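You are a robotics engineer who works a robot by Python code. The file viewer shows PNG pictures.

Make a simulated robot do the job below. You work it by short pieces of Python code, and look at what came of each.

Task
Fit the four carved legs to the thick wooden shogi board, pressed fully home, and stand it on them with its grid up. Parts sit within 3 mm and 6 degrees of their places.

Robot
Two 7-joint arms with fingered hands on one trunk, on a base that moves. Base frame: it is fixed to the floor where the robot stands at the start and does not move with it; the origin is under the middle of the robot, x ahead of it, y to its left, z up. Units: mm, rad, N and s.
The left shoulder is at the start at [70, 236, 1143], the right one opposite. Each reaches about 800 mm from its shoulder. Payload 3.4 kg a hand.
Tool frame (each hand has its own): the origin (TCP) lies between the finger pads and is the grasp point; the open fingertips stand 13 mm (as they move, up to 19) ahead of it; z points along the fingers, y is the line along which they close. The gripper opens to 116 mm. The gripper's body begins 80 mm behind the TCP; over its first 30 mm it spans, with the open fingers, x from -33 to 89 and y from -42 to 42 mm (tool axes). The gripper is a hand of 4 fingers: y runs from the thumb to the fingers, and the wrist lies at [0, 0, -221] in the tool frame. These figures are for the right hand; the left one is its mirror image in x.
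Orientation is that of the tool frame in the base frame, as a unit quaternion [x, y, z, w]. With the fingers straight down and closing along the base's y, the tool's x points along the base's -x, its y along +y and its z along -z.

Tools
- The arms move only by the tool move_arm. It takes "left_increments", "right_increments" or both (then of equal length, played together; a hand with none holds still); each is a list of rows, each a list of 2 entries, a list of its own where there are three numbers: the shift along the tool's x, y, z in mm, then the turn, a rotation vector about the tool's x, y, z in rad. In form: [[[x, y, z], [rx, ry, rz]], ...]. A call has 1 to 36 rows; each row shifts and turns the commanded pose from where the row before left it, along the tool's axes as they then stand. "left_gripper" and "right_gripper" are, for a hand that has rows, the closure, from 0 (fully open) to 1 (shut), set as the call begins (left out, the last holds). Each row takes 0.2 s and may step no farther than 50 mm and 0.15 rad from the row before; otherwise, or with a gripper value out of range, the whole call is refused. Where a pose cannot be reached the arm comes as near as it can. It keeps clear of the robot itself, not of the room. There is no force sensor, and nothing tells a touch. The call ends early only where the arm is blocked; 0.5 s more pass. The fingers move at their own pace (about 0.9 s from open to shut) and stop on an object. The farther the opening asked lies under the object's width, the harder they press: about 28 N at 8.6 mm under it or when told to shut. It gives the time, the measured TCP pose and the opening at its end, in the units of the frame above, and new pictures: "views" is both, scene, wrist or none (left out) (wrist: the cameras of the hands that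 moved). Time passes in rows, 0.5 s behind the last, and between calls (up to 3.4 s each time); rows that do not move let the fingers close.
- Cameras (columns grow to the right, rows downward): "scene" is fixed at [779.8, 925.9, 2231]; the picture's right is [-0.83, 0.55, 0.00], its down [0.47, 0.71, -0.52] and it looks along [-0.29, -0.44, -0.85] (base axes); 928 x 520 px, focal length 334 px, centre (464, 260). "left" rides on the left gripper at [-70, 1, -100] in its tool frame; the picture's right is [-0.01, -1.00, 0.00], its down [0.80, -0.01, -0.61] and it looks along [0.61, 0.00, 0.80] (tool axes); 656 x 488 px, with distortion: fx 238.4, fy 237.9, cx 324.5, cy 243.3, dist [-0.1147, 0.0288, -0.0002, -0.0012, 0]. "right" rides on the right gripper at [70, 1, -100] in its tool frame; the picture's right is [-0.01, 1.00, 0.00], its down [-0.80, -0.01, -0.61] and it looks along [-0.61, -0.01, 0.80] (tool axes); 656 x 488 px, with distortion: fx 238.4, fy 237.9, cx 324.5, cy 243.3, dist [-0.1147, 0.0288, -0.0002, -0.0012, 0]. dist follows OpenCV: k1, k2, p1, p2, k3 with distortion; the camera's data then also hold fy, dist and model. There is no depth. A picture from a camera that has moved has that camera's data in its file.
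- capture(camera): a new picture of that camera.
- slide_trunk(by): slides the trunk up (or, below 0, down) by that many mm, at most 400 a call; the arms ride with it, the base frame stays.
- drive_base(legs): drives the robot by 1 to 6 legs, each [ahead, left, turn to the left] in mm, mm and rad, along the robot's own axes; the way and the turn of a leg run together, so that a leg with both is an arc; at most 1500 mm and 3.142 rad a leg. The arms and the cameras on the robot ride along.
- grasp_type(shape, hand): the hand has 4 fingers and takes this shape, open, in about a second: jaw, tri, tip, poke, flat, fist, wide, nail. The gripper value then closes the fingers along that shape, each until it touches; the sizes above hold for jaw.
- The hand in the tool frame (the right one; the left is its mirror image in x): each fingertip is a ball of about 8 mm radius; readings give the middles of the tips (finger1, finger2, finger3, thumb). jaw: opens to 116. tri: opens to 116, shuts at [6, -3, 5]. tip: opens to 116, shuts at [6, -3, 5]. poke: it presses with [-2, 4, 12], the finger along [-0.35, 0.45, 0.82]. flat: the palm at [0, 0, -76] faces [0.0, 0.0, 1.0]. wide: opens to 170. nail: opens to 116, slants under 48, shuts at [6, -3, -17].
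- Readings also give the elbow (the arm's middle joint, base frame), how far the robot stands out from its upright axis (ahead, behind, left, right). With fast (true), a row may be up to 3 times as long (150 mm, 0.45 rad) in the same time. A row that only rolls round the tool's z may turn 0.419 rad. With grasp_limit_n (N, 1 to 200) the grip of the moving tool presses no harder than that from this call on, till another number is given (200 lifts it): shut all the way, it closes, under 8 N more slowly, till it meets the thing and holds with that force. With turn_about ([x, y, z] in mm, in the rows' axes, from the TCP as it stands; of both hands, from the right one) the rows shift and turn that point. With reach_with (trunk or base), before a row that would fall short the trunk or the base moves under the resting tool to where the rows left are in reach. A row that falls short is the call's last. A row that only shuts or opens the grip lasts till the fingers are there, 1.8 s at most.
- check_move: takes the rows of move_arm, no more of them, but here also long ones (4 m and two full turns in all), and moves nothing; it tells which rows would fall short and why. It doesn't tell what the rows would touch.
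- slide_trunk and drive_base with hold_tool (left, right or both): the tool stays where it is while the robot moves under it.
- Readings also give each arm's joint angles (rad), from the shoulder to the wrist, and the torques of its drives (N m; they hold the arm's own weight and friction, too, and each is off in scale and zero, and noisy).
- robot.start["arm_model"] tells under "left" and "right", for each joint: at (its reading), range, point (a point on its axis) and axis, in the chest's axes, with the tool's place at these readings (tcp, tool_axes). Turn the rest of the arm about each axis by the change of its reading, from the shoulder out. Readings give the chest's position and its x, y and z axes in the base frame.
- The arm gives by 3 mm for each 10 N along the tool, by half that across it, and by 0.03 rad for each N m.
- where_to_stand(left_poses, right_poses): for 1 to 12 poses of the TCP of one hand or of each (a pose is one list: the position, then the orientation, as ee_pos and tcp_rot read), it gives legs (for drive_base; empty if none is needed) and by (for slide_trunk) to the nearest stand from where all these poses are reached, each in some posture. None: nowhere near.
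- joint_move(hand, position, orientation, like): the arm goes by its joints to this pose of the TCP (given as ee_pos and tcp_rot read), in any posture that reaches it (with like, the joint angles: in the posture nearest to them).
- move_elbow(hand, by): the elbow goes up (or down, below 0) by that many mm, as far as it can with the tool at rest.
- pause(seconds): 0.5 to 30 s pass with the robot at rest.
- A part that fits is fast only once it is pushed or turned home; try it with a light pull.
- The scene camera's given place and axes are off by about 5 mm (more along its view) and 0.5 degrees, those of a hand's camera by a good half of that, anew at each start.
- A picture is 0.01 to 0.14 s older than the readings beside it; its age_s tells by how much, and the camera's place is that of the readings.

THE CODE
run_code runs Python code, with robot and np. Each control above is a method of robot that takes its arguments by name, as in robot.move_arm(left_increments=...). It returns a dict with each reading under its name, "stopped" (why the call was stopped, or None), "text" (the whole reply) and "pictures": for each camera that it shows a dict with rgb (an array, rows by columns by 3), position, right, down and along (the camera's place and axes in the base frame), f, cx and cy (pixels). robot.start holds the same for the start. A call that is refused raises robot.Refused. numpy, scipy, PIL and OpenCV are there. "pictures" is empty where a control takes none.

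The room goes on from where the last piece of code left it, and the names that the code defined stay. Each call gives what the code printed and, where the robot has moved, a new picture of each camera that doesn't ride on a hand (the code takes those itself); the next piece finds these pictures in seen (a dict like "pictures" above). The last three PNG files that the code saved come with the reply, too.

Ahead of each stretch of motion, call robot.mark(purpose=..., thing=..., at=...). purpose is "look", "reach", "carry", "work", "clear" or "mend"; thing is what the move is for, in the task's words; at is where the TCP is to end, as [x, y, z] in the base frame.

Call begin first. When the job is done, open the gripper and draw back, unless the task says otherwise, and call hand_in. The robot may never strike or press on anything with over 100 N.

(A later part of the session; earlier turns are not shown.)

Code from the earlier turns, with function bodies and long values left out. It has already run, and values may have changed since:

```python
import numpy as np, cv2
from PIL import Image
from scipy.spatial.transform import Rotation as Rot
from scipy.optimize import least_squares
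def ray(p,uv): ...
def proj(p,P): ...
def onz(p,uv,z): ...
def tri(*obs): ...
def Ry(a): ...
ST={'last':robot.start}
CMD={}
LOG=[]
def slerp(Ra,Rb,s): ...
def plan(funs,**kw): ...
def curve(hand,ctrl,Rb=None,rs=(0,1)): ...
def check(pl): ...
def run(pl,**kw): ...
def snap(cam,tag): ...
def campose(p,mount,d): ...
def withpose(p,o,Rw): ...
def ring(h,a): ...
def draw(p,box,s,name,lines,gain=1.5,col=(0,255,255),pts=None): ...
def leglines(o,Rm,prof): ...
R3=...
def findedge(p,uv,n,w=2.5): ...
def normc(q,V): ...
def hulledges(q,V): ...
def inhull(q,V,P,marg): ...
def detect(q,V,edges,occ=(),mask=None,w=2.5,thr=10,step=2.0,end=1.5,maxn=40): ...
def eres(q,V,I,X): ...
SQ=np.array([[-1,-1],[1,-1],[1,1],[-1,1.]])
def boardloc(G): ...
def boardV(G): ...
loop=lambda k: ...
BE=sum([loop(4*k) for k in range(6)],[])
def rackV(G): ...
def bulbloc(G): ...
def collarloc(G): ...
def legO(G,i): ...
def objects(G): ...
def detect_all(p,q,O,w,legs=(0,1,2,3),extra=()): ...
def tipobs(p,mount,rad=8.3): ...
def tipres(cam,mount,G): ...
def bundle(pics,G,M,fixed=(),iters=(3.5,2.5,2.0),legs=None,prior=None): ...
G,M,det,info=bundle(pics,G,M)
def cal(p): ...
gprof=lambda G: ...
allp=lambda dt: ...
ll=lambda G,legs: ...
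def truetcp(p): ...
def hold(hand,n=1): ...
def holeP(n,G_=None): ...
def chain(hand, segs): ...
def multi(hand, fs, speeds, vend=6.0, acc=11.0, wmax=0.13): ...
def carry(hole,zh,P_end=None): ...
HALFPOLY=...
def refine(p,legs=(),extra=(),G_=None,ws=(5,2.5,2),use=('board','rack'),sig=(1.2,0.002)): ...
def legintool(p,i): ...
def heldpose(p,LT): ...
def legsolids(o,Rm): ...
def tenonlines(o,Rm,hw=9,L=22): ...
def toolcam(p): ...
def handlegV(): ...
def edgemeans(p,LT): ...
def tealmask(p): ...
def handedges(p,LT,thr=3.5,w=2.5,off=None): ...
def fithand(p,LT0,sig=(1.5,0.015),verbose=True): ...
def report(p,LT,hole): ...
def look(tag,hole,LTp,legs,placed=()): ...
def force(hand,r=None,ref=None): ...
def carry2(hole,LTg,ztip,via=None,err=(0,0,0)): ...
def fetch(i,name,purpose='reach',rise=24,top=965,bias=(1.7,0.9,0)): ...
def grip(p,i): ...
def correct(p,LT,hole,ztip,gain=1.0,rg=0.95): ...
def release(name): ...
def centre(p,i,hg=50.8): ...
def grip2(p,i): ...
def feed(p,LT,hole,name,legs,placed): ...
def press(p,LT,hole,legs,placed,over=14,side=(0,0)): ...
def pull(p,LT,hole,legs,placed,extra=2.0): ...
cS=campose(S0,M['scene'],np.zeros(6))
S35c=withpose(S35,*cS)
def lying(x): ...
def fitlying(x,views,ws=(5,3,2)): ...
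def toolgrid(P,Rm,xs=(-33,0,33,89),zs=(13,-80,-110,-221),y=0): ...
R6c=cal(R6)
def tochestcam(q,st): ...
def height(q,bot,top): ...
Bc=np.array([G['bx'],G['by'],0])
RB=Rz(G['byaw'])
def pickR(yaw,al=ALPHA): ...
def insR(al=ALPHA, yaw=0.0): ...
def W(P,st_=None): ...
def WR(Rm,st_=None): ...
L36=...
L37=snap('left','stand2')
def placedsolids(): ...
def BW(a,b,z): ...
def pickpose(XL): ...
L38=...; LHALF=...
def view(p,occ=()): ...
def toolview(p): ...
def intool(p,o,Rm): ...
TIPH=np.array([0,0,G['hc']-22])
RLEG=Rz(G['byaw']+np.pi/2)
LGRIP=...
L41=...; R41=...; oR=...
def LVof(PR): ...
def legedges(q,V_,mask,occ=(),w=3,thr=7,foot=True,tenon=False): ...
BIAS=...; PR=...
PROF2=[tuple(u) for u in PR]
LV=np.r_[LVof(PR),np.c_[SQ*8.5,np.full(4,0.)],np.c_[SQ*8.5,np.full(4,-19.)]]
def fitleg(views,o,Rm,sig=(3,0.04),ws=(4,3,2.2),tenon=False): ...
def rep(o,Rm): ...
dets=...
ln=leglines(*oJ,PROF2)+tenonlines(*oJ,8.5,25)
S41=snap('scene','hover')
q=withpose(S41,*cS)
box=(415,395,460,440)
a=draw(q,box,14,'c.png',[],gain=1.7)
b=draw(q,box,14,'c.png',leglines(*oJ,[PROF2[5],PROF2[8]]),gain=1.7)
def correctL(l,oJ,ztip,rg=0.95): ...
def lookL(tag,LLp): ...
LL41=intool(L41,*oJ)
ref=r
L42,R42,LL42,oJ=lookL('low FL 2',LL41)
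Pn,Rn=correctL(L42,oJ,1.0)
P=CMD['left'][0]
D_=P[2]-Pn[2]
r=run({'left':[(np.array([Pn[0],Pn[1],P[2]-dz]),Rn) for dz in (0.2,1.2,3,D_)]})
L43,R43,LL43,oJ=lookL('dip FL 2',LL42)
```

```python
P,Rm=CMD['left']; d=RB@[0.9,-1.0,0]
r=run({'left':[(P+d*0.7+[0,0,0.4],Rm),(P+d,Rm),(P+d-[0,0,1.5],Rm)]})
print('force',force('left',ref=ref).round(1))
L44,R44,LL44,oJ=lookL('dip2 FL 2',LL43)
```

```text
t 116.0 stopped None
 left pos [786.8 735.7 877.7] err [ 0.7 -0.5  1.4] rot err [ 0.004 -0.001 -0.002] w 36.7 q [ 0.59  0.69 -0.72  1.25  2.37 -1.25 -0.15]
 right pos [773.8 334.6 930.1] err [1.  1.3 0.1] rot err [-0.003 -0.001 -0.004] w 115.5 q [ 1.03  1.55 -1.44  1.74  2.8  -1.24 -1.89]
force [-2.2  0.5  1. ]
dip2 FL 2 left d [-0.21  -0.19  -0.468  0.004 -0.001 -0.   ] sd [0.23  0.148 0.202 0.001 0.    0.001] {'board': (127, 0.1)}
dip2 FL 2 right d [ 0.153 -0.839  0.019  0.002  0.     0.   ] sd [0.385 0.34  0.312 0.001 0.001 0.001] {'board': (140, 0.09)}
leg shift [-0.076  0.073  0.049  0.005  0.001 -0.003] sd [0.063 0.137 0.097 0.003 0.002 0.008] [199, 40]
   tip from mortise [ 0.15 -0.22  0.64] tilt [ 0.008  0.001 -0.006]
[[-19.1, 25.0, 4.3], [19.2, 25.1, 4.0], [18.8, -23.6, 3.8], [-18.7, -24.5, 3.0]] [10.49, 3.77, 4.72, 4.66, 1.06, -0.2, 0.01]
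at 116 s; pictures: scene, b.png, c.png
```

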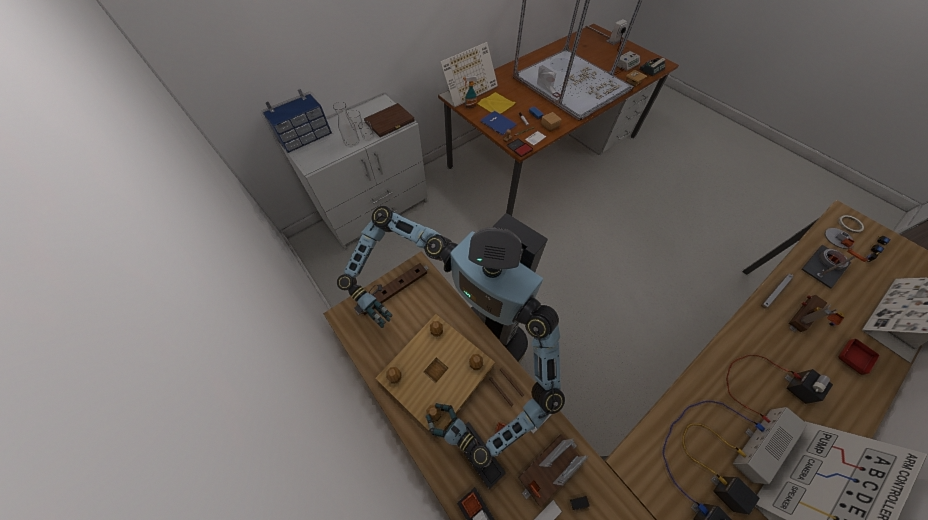

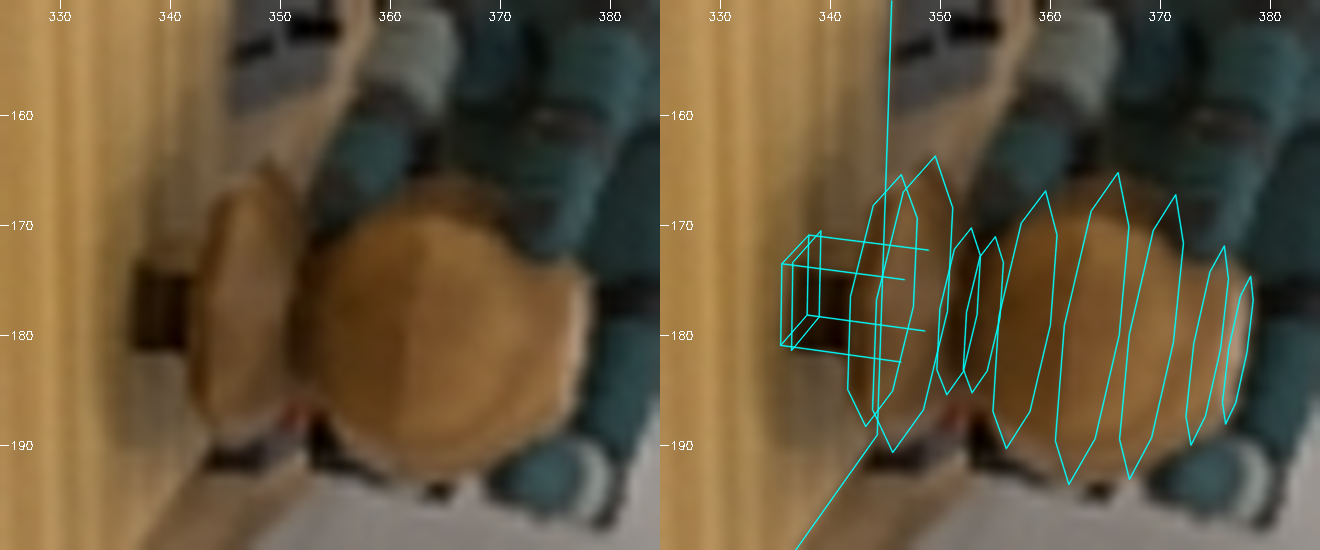

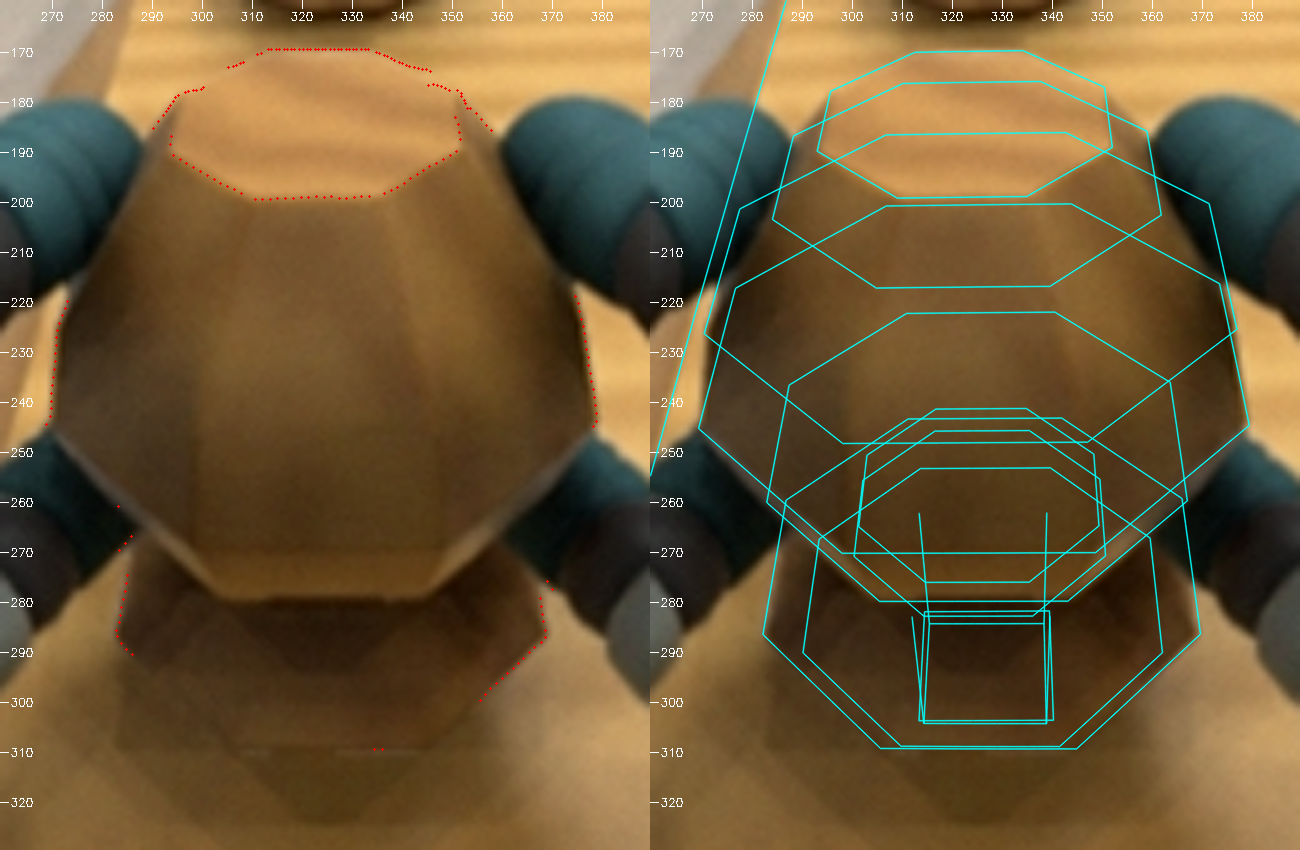

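```python
P,Rm=CMD['left']; ref=LOG[-3]
r=run({'left':[(P-[0,0,dz],Rm) for dz in (3,7,11,15,18.5,21.5,24,25.6)]})
print('force',force('left',ref=ref).round(1))
L45,R45,LL45,oJ=lookL('press FL 2',LL44)
```

```text
t 117.9 stopped None
 left pos [786.2 736.4 860.3] err [0.1 0.2 9.6] rot err [-0.006 -0.012 -0.001] w 36.7 q [ 0.58  0.64 -0.72  1.16  2.37 -1.28 -0.21]
 right pos [771.7 334.6 930.8] err [-1.1  1.3  0.8] rot err [-0.001 -0.002 -0.003] w 115.5 q [ 1.03  1.55 -1.44  1.74  2.8  -1.25 -1.89]
force [ -2.4  -3.1 -24.2]
press FL 2 left d [-0.367  0.776 -0.329  0.002  0.001 -0.001] sd [0.215 0.122 0.164 0.001 0.    0.001] {'board': (156, 0.11)}
press FL 2 right d [ 1.042 -1.102 -0.956  0.001  0.    -0.   ] sd [0.391 0.34  0.317 0.001 0.001 0.001] {'board': (138, 0.1)}
leg shift [ 0.014  0.054 -0.014  0.025  0.007  0.02 ] sd [0.074 0.116 0.093 0.002 0.002 0.009] [204, 38]
   tip from mortise [  0.52   1.37 -15.88] tilt [ 0.018 -0.006  0.014]
[[-19.1, 25.0, 4.3], [19.2, 25.1, 4.0], [18.8, -23.6, 3.8], [-19.8, -24.4, 2.6]] [-0.86, 4.68, -4.33, -1.03, -3.96, 0.35, 0.05]
at 118 s; pictures: scene, b.png, c.png
```

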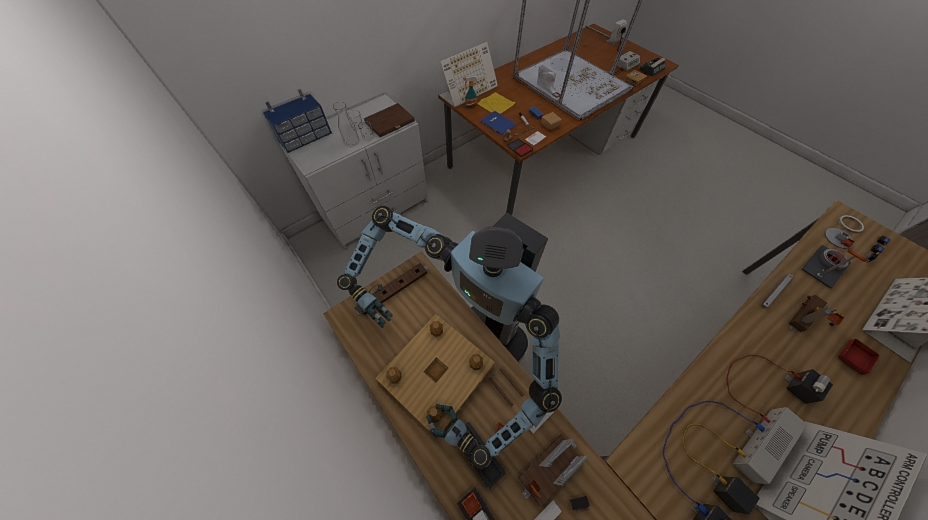

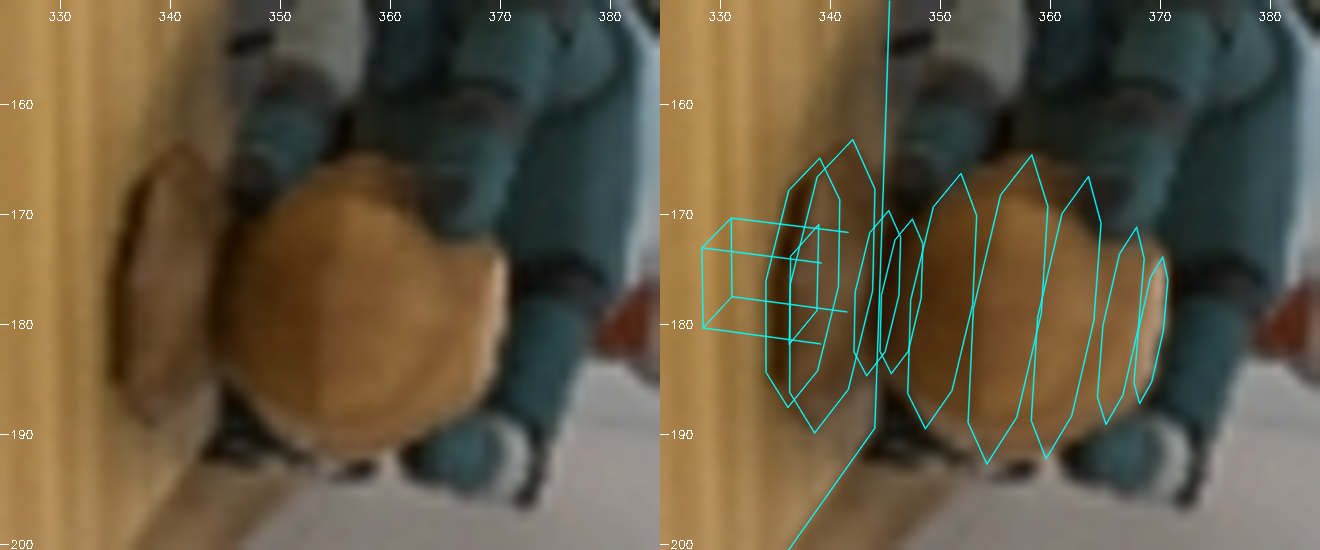

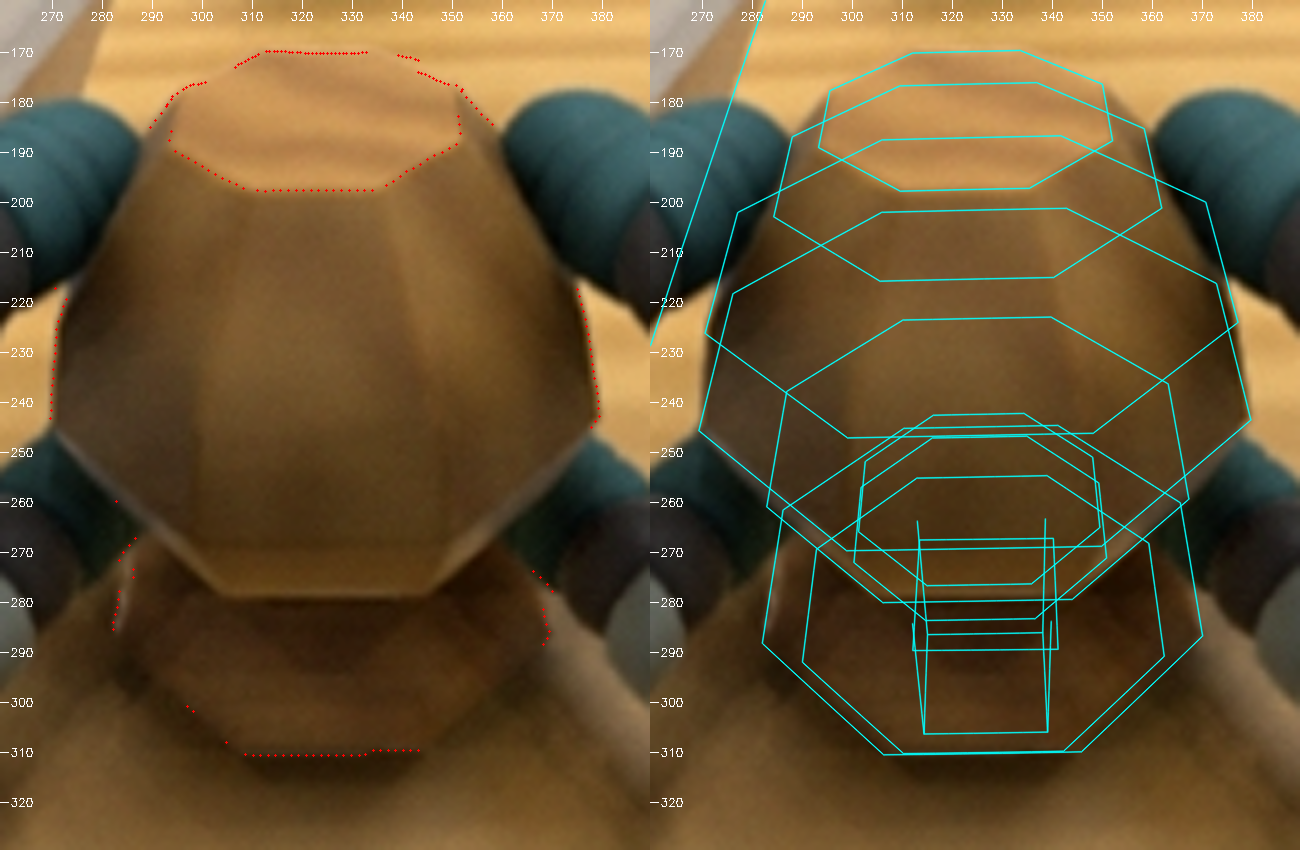

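```python
P,Rm=CMD['left']
r=run({'left':[(P+[0,0,dz],Rm) for dz in (-2.5,-3.8,-3.8,0,5,9,11.2)]})
print('force',force('left',ref=ref).round(1))
L46,R46,LL46,oJ=lookL('pull FL 2',LL45)
```

```text
t 119.5 stopped None
 left pos [786.3 736.5 860.7] err [ 0.2  0.3 -1.2] rot err [ 0.003 -0.007 -0.002] w 36.7 q [ 0.57  0.65 -0.72  1.19  2.36 -1.27 -0.19]
 right pos [774.1 335.9 930.7] err [1.3 2.6 0.7] rot err [-0.003 -0.001 -0.004] w 115.5 q [ 1.03  1.55 -1.44  1.75  2.8  -1.25 -1.89]
force [ 0.3 -0.8  4.5]
pull FL 2 left d [-0.11   0.771 -0.476  0.001 -0.002  0.   ] sd [0.208 0.127 0.147 0.001 0.    0.001] {'board': (157, 0.11)}
pull FL 2 right d [-0.569 -1.78  -0.399  0.002  0.001  0.001] sd [0.388 0.342 0.318 0.001 0.001 0.001] {'board': (139, 0.1)}
leg shift [ 0.029 -0.437 -0.448 -0.015 -0.001 -0.017] sd [0.073 0.121 0.1   0.003 0.002 0.009] [200, 37]
   tip from mortise [  0.3    0.56 -16.18] tilt [ 0.014 -0.003 -0.002]
[[-19.1, 25.0, 4.3], [19.2, 25.1, 4.0], [18.8, -23.6, 3.8], [-19.8, -24.4, 2.6]] [12.5, 2.63, 6.03, 5.72, 1.86, 0.1, 0.24]
at 120 s; pictures: scene, b.png, c.png
```

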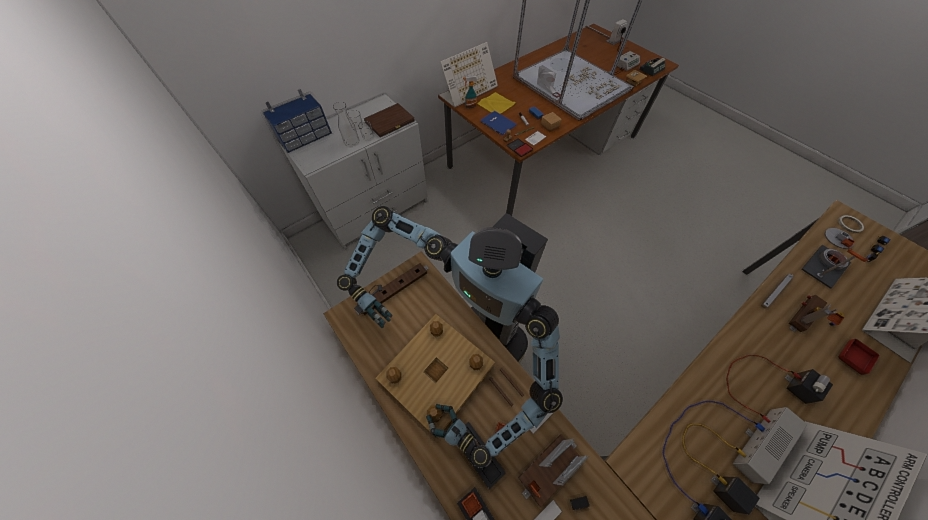

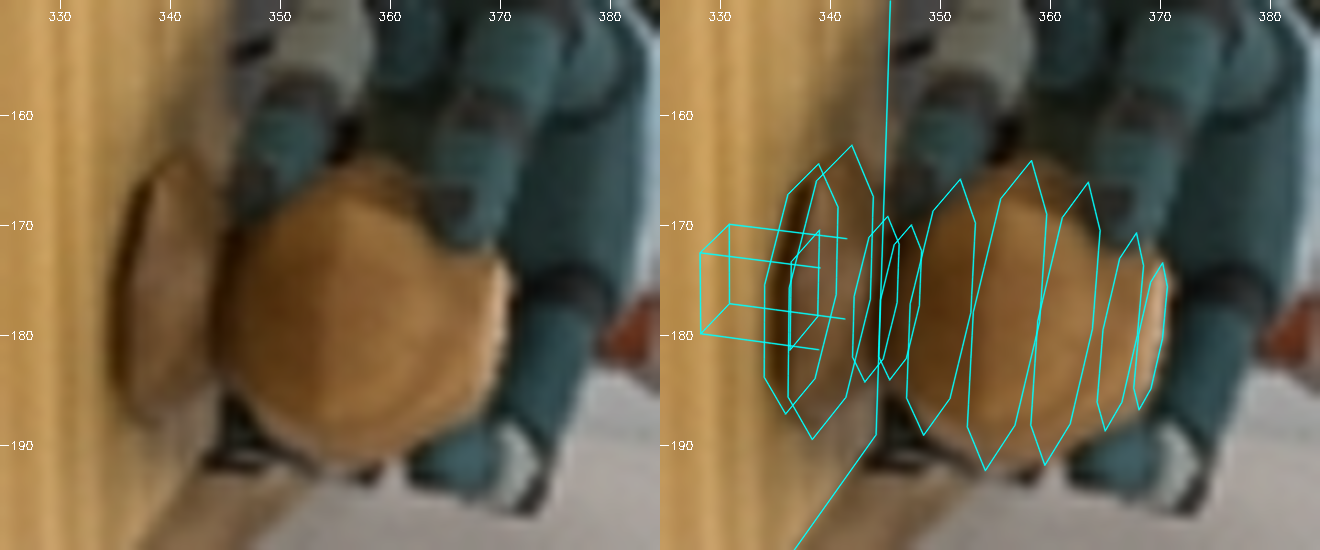

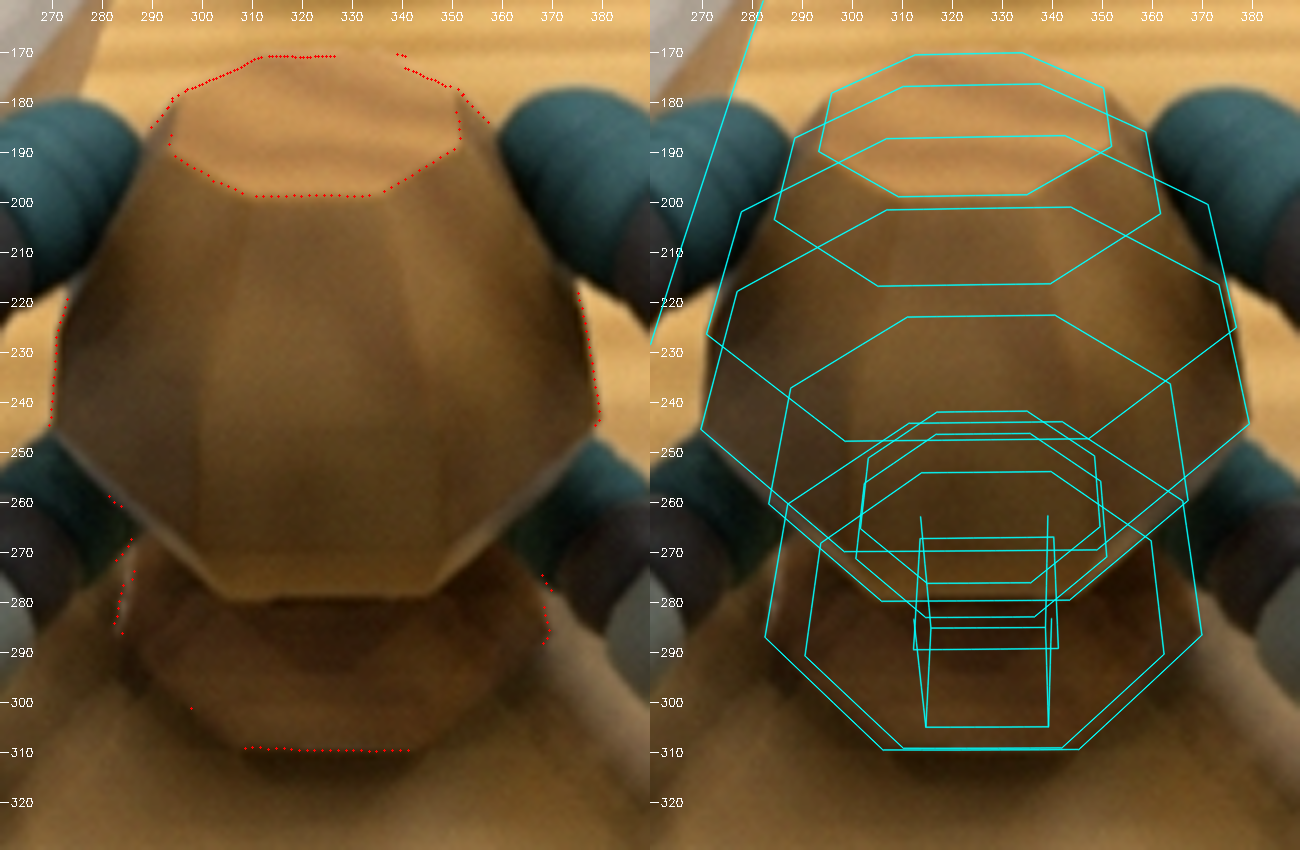

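```python
P,Rm=CMD['left']; robot.mark(purpose='clear',thing='fallen carved leg',at=(P-[0,0,2]).round().tolist())
r=run({'left':[(P-[0,0,2],Rm)]*3},left_gripper=1-76/116); print(r['left_fingertips'])
PLACED=['FR','NL','NR','FL']
q=toolcam(R3)
for w,u,e1,e2 in ((116,(483,233),(456,233),(509,243)),(81,(491,235),(463,235),(518,244)),(37,(461,228),(435,232),(488,236)),(-7,(420,222),(397,224),(446,227))):
    f=lambda u:(lambda d:q['position']+d*(28-q['position'][0])/d[0])(ray(q,u))
    print(w,f(u).round(1),np.linalg.norm(f(e1)-f(e2)).round(1))
toB=lambda P:RB.T@(np.array(P)-Bc)
d_=refine(L36,extra=placedsolids(),use=('board',))
for nm,obs in (('box near corner top',[(cal(L36),(278.3,58.3)),(R6c,(459,79.7))]),('box far corner top',[(cal(L36),(261.3,136)),(R6c,(425,165)),(cal(L38),(534.5,52.5))]),('box far-left',[(cal(L36),(458,138.3)),(cal(L37),(649,84))])):
    X,e=tri(*obs); print(nm,toB(X).round(1),round(X[2]-G['zt'],1),e)
print('fixture base',toB(onz(cal(L36),(493,124),G['zt'])).round(),toB(onz(S35c,(560,434.5),G['zt']+10)).round())
X,e=tri((cal(L36),(593,55)),(S35c,(538.5,465))); print('glass foot',toB(X).round(),e)
```

```text
t 120.7 stopped None
 left pos [787.6 735.4 860. ] err [ 1.5 -0.8  0.1] rot err [ 0.003 -0.005 -0.   ] w 74.2 q [ 0.58  0.65 -0.72  1.18  2.35 -1.27 -0.19]
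 right pos [773.4 334.7 929.9] err [ 0.6  1.4 -0.1] rot err [-0.003 -0.001 -0.004] w 115.5 q [ 1.03  1.55 -1.44  1.75  2.8  -1.24 -1.89]
[[-18.5, 45.9, 3.9], [19.3, 45.8, 4.2], [19.1, -46.5, 4.0], [-18.6, -45.6, 3.8]]
116 [ 28.   53.7 -42.9] 17.0
81 [ 28.   56.  -44.1] 17.7
37 [ 28.   47.  -39.9] 18.0
-7 [ 28.   33.5 -36. ] 17.1
down left d [ 0.269 -0.738  0.363 -0.    -0.    -0.   ] sd [0.814 0.339 0.951 0.002 0.002 0.001] {'board': (42, 0.09)}
box near corner top [ 57.3 225.5 773.8] 14.4 [array([0.1, 0.6]), array([-0. , -0.7])]
box far corner top [135.5 208.4 777.3] 17.9 [array([ 0.3, -0.1]), array([-0.8,  0.3]), array([ 1.5, -0.5])]
box far-left [101.7 435.8 777.3] 17.9 [array([-0. , -0.1]), array([-0. ,  0.1])]
fixture base [ 82. 482. 759.] [-134.  525.  769.]
glass foot [  5. 514. 787.] [array([-1.,  1.]), array([ 0.1, -0.1])]
at 121 s; pictures: scene
```

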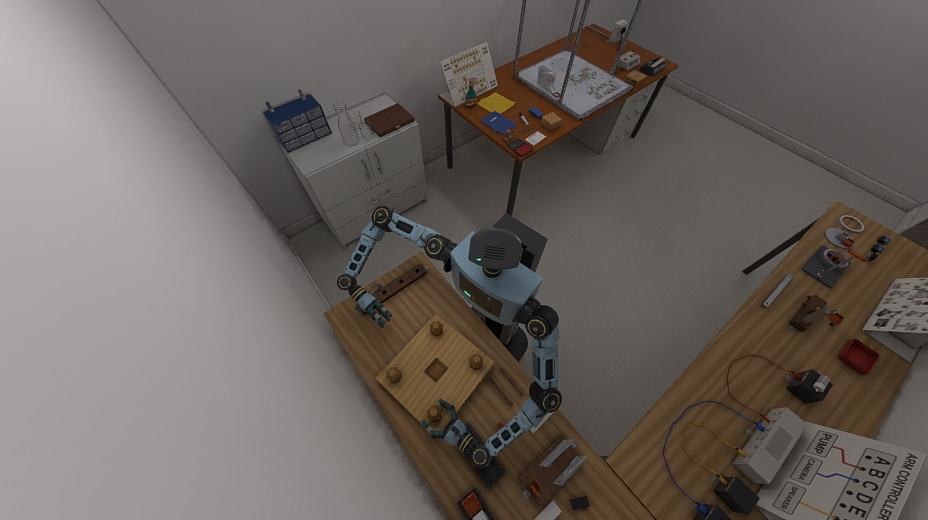

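```python
X0=-10.; ZA=G['zt']+G['bH']/2; TH0=np.radians(20); TH1=np.radians(-9); HU=21.0
def handB(hand,th,delta):
    s=1 if hand=='left' else -1
    z=np.array([0,-s*np.cos(th),-np.sin(th)]); c=np.array([0,-s*np.sin(th),np.cos(th)]); x=-s*c
    y=s*(G['bW']+8-delta)
    if th>=0: P=np.array([0,y,HU-7*(TH0-th)])-19*c-4.2*z
    else: P=np.array([0,y,HU-7*(TH0-th)-38])+19*c-4.2*z
    return P,np.c_[x,np.cross(z,x),z]
OFFS={'left':np.zeros(3),'right':np.zeros(3)}
def handW(hand,th,delta,phi,dz,dx=0.):
    P,Rm=handB(hand,th,delta); Rr=RB@Ry(phi)
    return BW(X0+dx,0,ZA+dz)+Rr@P+OFFS[hand],Rr@Rm
BP=[(sx*182-X0,sz*28.5) for sx in(-1,1) for sz in(-1,1)]+[(sx*126-X0+u*a/0.924,28.5+h) for sx in(-1,1) for u in(-1,1) for h,a in PROF2]
BP=np.array(BP)
def depth(phi): return (BP[:,0]*np.sin(phi)-BP[:,1]*np.cos(phi)).max()
phs=np.linspace(0,np.pi,181); dep=np.array([depth(p) for p in phs])
from scipy.ndimage import gaussian_filter1d
ext=np.r_[2*dep[0]-dep[:0:-1],dep,2*dep[-1]-dep[-2::-1]]; deps=gaussian_filter1d(ext,10)[180:361]
print('smoothing loss',(dep-deps).max().round(1),deps[::15].round())
CLR=30.
def flip(hand,delta,thA,ph0=0.,ph1=np.pi):
    def f(s):
        phi=ph0+s*(ph1-ph0); sm=lambda u:(lambda v:v*v*(3-2*v))(np.clip(u,0,1))
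        th=thA*(1-sm(phi/0.8))+TH1*sm((phi-2.45)/(np.pi-2.45))
        return handW(hand,th,delta,phi,np.interp(phi,phs,deps)-28.5+CLR)
    return f
eL,RL=handW('left',TH0,-12,0,0); eR,RR=handW('right',TH0,-12,0,0); print(toB(eL),toB(eR))
P0=CMD['left'][0]; b0=toB(P0)
fl=curve('left',[BW(b0[0],200,865),BW(b0[0],240,872),BW(X0,225,875),BW(X0,205,830),eL],RL,rs=(0.3,0.9))
fr=curve('right',[BW(X0,-240,860),eR],RR,rs=(0,0.75))
pl=plan({'left':fl,'right':fr},vmax=28)
print(np.array([toB(p) for p,_ in pl['left']]).round().T); print(np.array([toB(p) for p,_ in pl['right']]).round().T)
c=check(pl)
rest={h:pl[h][3::4]+[pl[h][-1],handW(h,TH0,0,0,0),handW(h,TH0/2,0,0,CLR)]+[flip(h,0,TH0/2)(s) for s in np.linspace(0,1,21)[1:]] for h in pl}
c=check(rest)
```

```text
smoothing loss 2.8 [ 28.  76. 119. 154. 178. 190. 193. 191. 183. 174. 158. 132.  99.]
[-10.    197.108 792.543] [ -10.    -197.108  792.543]
[[126. 126. 125. 120. 113. 103.  90.  75.  59.  43.  27.  14.   3.  -8. -10. -10.]
 [118. 134. 156. 175. 190. 202. 210. 216. 218. 219. 217. 215. 211. 203. 198. 197.]
 [860. 861. 863. 865. 866. 866. 866. 865. 863. 859. 853. 846. 836. 814. 798. 793.]]
[[  -0.   -1.   -2.   -3.   -4.   -5.   -6.   -7.   -7.   -8.   -9.   -9.   -9.  -10.  -10.  -10.]
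 [-269. -267. -263. -259. -255. -251. -246. -242. -237. -232. -227. -222. -217. -207. -200. -197.]
 [ 928.  923.  914.  905.  896.  888.  879.  870.  861.  852.  843.  835.  825.  808.  796.  793.]]
every row is in reach
left fingertips at the last pose, as now bent (base frame): [[680.0, 782.0, 809.0], [676.0, 794.0, 773.0], [588.0, 768.0, 773.0], [591.0, 756.0, 809.0]]
right fingertips at the last pose, as now bent (base frame): [[803.0, 430.0, 809.0], [807.0, 418.0, 773.0], [680.0, 381.0, 773.0], [676.0, 394.0, 809.0]]
every row is in reach
left fingertips at the last pose, as now bent (base frame): [[593.0, 750.0, 871.0], [594.0, 744.0, 909.0], [682.0, 770.0, 909.0], [681.0, 776.0, 871.0]]
right fingertips at the last pose, as now bent (base frame): [[675.0, 399.0, 871.0], [673.0, 405.0, 909.0], [799.0, 442.0, 909.0], [801.0, 437.0, 871.0]]
at 121 s; pictures: scene
```

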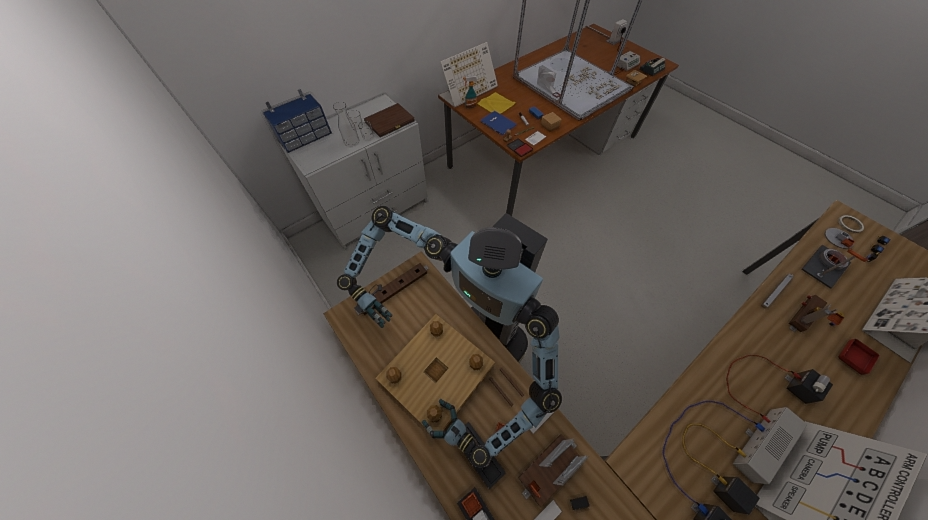

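```python
eL=eL+[0,0,3]; eR=eR+[0,0,3]
fl=curve('left',[BW(b0[0],200,865),BW(b0[0],240,872),BW(X0,225,875),BW(X0,205,830),eL],RL,rs=(0.3,0.9))
fr=curve('right',[BW(X0,-240,860),eR],RR,rs=(0,0.75))
pl=plan({'left':fl,'right':fr},vmax=28)
robot.mark(purpose='reach',thing='shogi board',at=eR.round().tolist())
r=run(pl,right_gripper=1-76/116); refF=r
L47=snap('left','beside'); R47=snap('right','beside'); L47['poly']=LHALF; R47['poly']=HALFPOLY
V=boardV(G)
for p,n in ((L47,'a.png'),(R47,'b.png')):
    dt=refine(p,extra=placedsolids(),use=('board',)); P,Rm=truetcp(p); h=p['cam']
    print(h,'true-cmd',RB.T@(P-CMD[h][0]),Rot.from_matrix(RB.T@Rm@CMD[h][1].T@RB).as_rotvec(),'tips',np.array([toB(P+Rm@t)-[0,0,G['zt']] for t in p['tips']]).round(1).tolist())
    draw(cal(p),(0,0,656,380),2,n,[V[list(e)] for e in BE+loop(24)]+sum([leglines(holeP(k),RB,PROF2) for k in PLACED],[]),pts=allp(dt))
```

```text
t 125.3 stopped None
 left pos [632.9 779.  796.1] err [1.1 0.3 0.6] rot err [ 0.002 -0.002 -0.001] w 74.4 q [ 0.14  1.12 -0.66  1.62  2.42 -1.12 -0.32]
 right pos [743.1 401.4 795.8] err [0.4 1.  0.3] rot err [ 0.    -0.005  0.001] w 76.3 q [ 0.83  1.27 -1.55  1.64  2.83 -0.99 -0.59]
beside left d [-0.918  0.527 -0.686  0.    -0.003  0.001] sd [0.146 0.103 0.071 0.    0.    0.001] {'board': (187, 0.13)}
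left true-cmd [ 1.344  1.369 -1.761] [-0.    -0.005 -0.001] tips [[37.2, 188.5, 50.6], [37.2, 201.1, 15.0], [-54.5, 200.5, 14.5], [-54.3, 188.6, 50.3]]
beside right d [ 0.314 -1.111 -0.591  0.001 -0.    -0.   ] sd [0.126 0.06  0.03  0.    0.    0.   ] {'board': (213, 0.11)}
right true-cmd [-0.675 -0.624 -0.465] [-0.002 -0.005 -0.001] tips [[35.5, -186.7, 52.0], [35.2, -199.5, 16.3], [-56.5, -199.6, 16.1], [-56.4, -186.5, 51.7]]
at 125 s; pictures: scene, a.png, b.png
```

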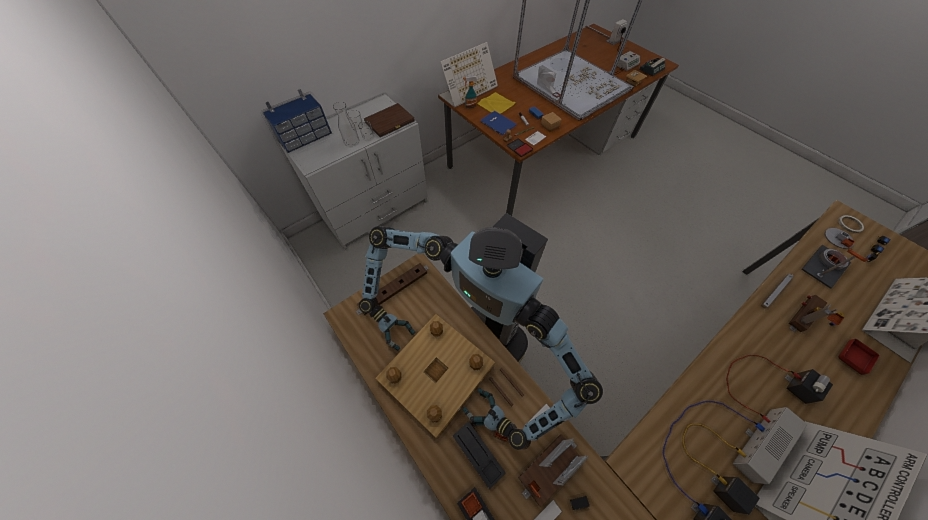

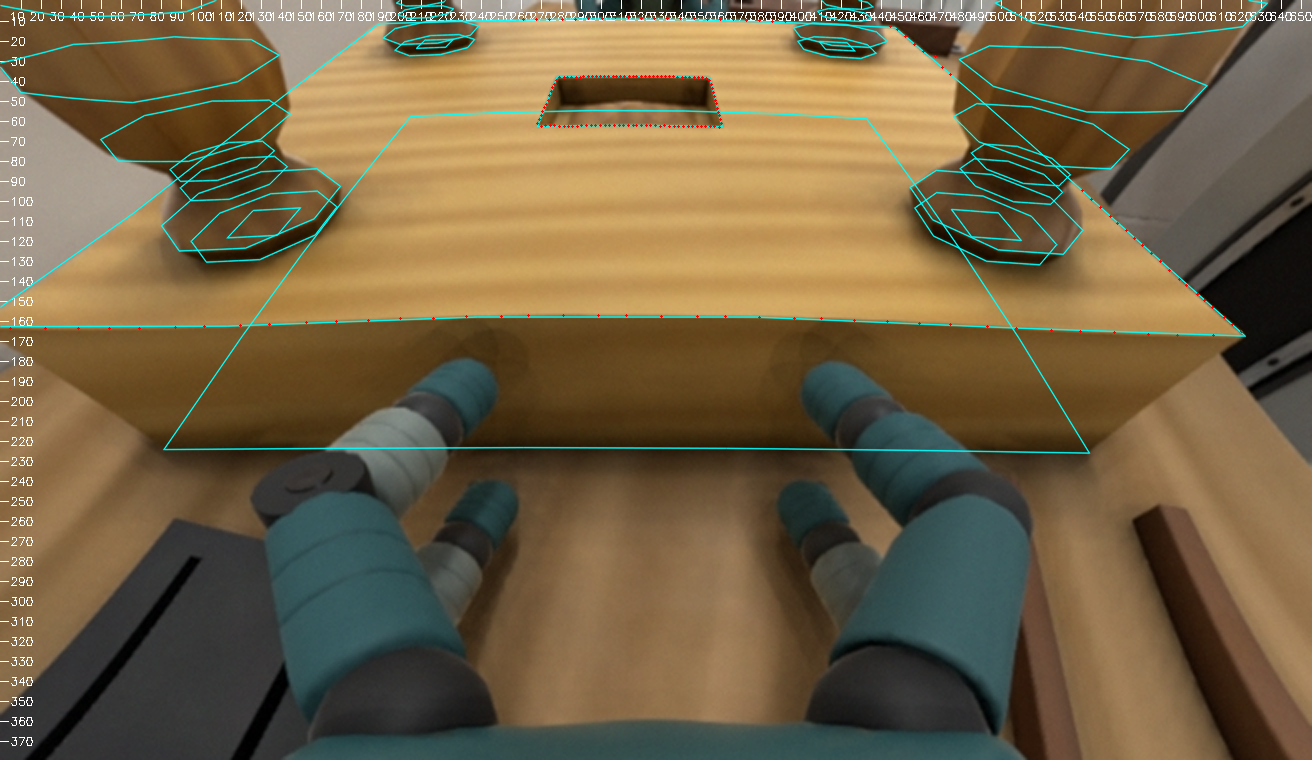

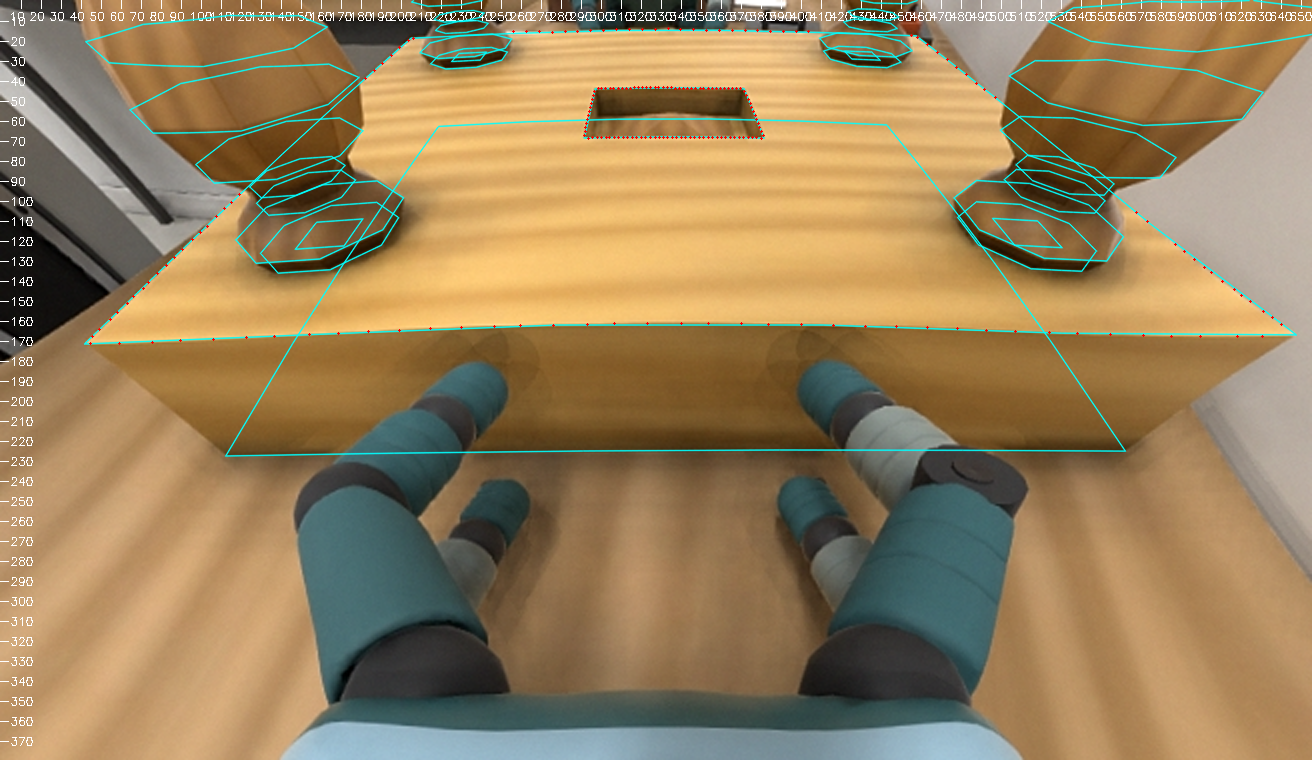

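```python
import inspect
print(G, HU, phs, deps)
pS=snap('scene','S50'); pL=snap('left','L50'); pR=snap('right','R50')
from PIL import Image
Image.fromarray(pS['rgb']).resize((1856,1040),Image.LANCZOS).save('s50.png')
Image.fromarray(pL['rgb']).resize((1312,976),Image.LANCZOS).save('l50.png')
Image.fromarray(pR['rgb']).resize((1312,976),Image.LANCZOS).save('r50.png')
print(ST['last']['text'])
```

```text
{'zt': np.float64(759.4254233015835), 'bx': np.float64(696.8423455411047), 'by': np.float64(592.3522999763218), 'byaw': np.float64(0.2853504560494736), 'bL': np.float64(182.0146564287329), 'bW': np.float64(166.66244909799482), 'bH': np.float64(57.070439421806476), 'hx': np.float64(126.08462982717937), 'hy': np.float64(110.06092463387905), 'hs': np.float64(9.187826014302196), 'rx': np.float64(664.5480294932466), 'ry': np.float64(135.3534506576608), 'ryaw': np.float64(0.08372858350619376), 'rL': np.float64(179.79886674388246), 'rW': np.float64(29.97037308216601), 'rH': np.float64(23.56467223081346), 'sp': np.float64(94.84417152743535), 'nx': np.float64(39.91208380302118), 'ny': np.float64(34.950962916642474), 'hc': np.float64(6.020190529183842), 'ac': np.float64(26.954997355471363), 'h1': np.float64(20.34812826938506), 'a1': np.float64(13.55741250617052), 'h2': np.float64(31.3207837659058), 'a2': np.float64(23.810885795827495), 'h3': np.float64(41.73173064966315), 'a3': np.float64(27.5109556634965), 'h4': np.float64(54.56834830742515), 'a4': np.float64(24.910107732816076), 'h5': np.float64(69.57451808420072), 'a5': np.float64(13.696982460836068), 'lx0': np.float64(0.05547402031204547), 'ly0': np.float64(-0.17085281435361618), 'lx1': np.float64(0.09996482856506655), 'ly1': np.float64(-0.0225387168328934), 'lx2': np.float64(0.07426194181293466), 'ly2': np.float64(0.028541640947449685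), 'lx3': np.float64(0.06402735562630604), 'ly3': np.float64(-0.03569928427015939), 'trad': np.float64(7.810204388723703), 'tz': np.float64(0.5397887531295361)} 21.0 [0.    0.017 0.035 0.052 0.07  0.087 0.105 0.122 0.14  0.157 0.175 0.192 0.209 0.227 0.244 0.262 0.279 0.297 0.314 0.332 0.349 0.367 0.384 0.401 0.419 0.436
 0.454 0.471 0.489 0.506 0.524 0.541 0.559 0.576 0.593 0.611 0.628 0.646 0.663 0.681 0.698 0.716 0.733 0.75  0.768 0.785 0.803 0.82  0.838 0.855 0.873 0.89
 0.908 0.925 0.942 0.96  0.977 0.995 1.012 1.03  1.047 1.065 1.082 1.1   1.117 1.134 1.152 1.169 1.187 1.204 1.222 1.239 1.257 1.274 1.292 1.309 1.326 1.344
 1.361 1.379 1.396 1.414 1.431 1.449 1.466 1.484 1.501 1.518 1.536 1.553 1.571 1.588 1.606 1.623 1.641 1.658 1.676 1.693 1.71  1.728 1.745 1.763 1.78  1.798
 1.815 1.833 1.85  1.868 1.885 1.902 1.92  1.937 1.955 1.972 1.99  2.007 2.025 2.042 2.059 2.077 2.094 2.112 2.129 2.147 2.164 2.182 2.199 2.217 2.234 2.251
 2.269 2.286 2.304 2.321 2.339 2.356 2.374 2.391 2.409 2.426 2.443 2.461 2.478 2.496 2.513 2.531 2.548 2.566 2.583 2.601 2.618 2.635 2.653 2.67  2.688 2.705
 2.723 2.74  2.758 2.775 2.793 2.81  2.827 2.845 2.862 2.88  2.897 2.915 2.932 2.95  2.967 2.985 3.002 3.019 3.037 3.054 3.072 3.089 3.107 3.124 3.142] [ 28.5    31.732  34.961  38.188  41.41   44.625  47.831  51.028  54.214  57.386  60.545  63.688  66.813  69.921  73.009  76.075  79.12   82.142  85.14
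  88.112  91.058  93.976  96.867  99.727 102.558 105.358 108.126 110.86  113.561 116.228 118.859 121.454 124.012 126.533 129.014 131.457 133.859 136.221
 138.541 140.819 143.054 145.245 147.393 149.495 151.552 153.562 155.526 157.443 159.311 161.131 162.902 164.623 166.294 167.915 169.484 171.002 172.468
 173.882 175.242 176.55  177.804 179.004 180.151 181.243 182.281 183.265 184.195 185.071 185.893 186.663 187.38  188.045 188.659 189.224 189.741 190.21
 190.635 191.017 191.357 191.658 191.923 192.154 192.352 192.521 192.662 192.778 192.87  192.94  192.99  193.02  193.032 193.025 193.001 192.957 192.895
 192.813 192.71  192.585 192.437 192.265 192.067 191.844 191.594 191.317 191.012 190.68  190.322 189.938 189.529 189.098 188.645 188.174 187.685 187.181
 186.665 186.138 185.602 185.059 184.511 183.958 183.401 182.841 182.277 181.71  181.138 180.56  179.974 179.38  178.774 178.155 177.52  176.866 176.192
 175.494 174.77  174.018 173.235 172.419 171.569 170.681 169.755 168.788 167.78  166.73  165.636 164.497 163.313 162.084 160.809 159.487 158.119 156.705
 155.244 153.738 152.186 150.588 148.945 147.258 145.527 143.753 141.936 140.077 138.177 136.238 134.26  132.244 130.192 128.105 125.985 123.834 121.653
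 119.445 117.211 114.954 112.677 110.382 108.072 105.75  103.419 101.081  98.74 ]
t: 125.3
left_ee_pos: [632.9, 779.0, 796.1]
left_tcp_rot: [0.492, 0.655, -0.343, 0.459]
left_width: 74.4
left_shape: jaw
left_fingertips: [[-18.5, 45.9, 3.9], [19.3, 45.8, 4.2], [19.1, -45.9, 4.8], [-18.6, -45.6, 3.8]]
left_joint angles: [0.141, 1.119, -0.665, 1.625, 2.421, -1.117, -0.325]
left_joint torques: [6.25, 6.96, 4.4, 2.64, 0.61, -0.46, 0.07]
left_elbow: [300.0, 974.0, 1008.4]
right_ee_pos: [743.1, 401.4, 795.8]
right_tcp_rot: [0.49, 0.657, 0.345, -0.458]
right_width: 76.3
right_shape: jaw
right_fingertips: [[18.9, 46.3, 4.9], [-19.0, 45.8, 5.1], [-18.8, -45.9, 4.9], [19.2, -45.6, 4.9]]
right_joint angles: [0.826, 1.271, -1.553, 1.637, 2.826, -0.986, -0.588]
right_joint torques: [6.65, 4.72, 4.91, 1.59, 0.56, -0.52, 0.0]
right_elbow: [611.4, 64.0, 1071.1]
left joints allow a turn about the tool's z of: [2.967, -3.491]
right joints allow a turn about the tool's z of: [3.491, -2.618]
trunk travel left (down, up): [-647.0, 293.0]
robot x, y, heading: [328.9, 483.8, 0.29]
stands out: [444.0, 263.0, 544.0, 548.0]
chest position: [331.5, 486.9, 1141.0]
chest axes: [[0.959, 0.2833, -0.0018], [-0.2833, 0.959, 0.0], [0.0017, 0.0005, 1.0]]
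at 125 s; pictures: s50.png, l50.png, r50.png
```

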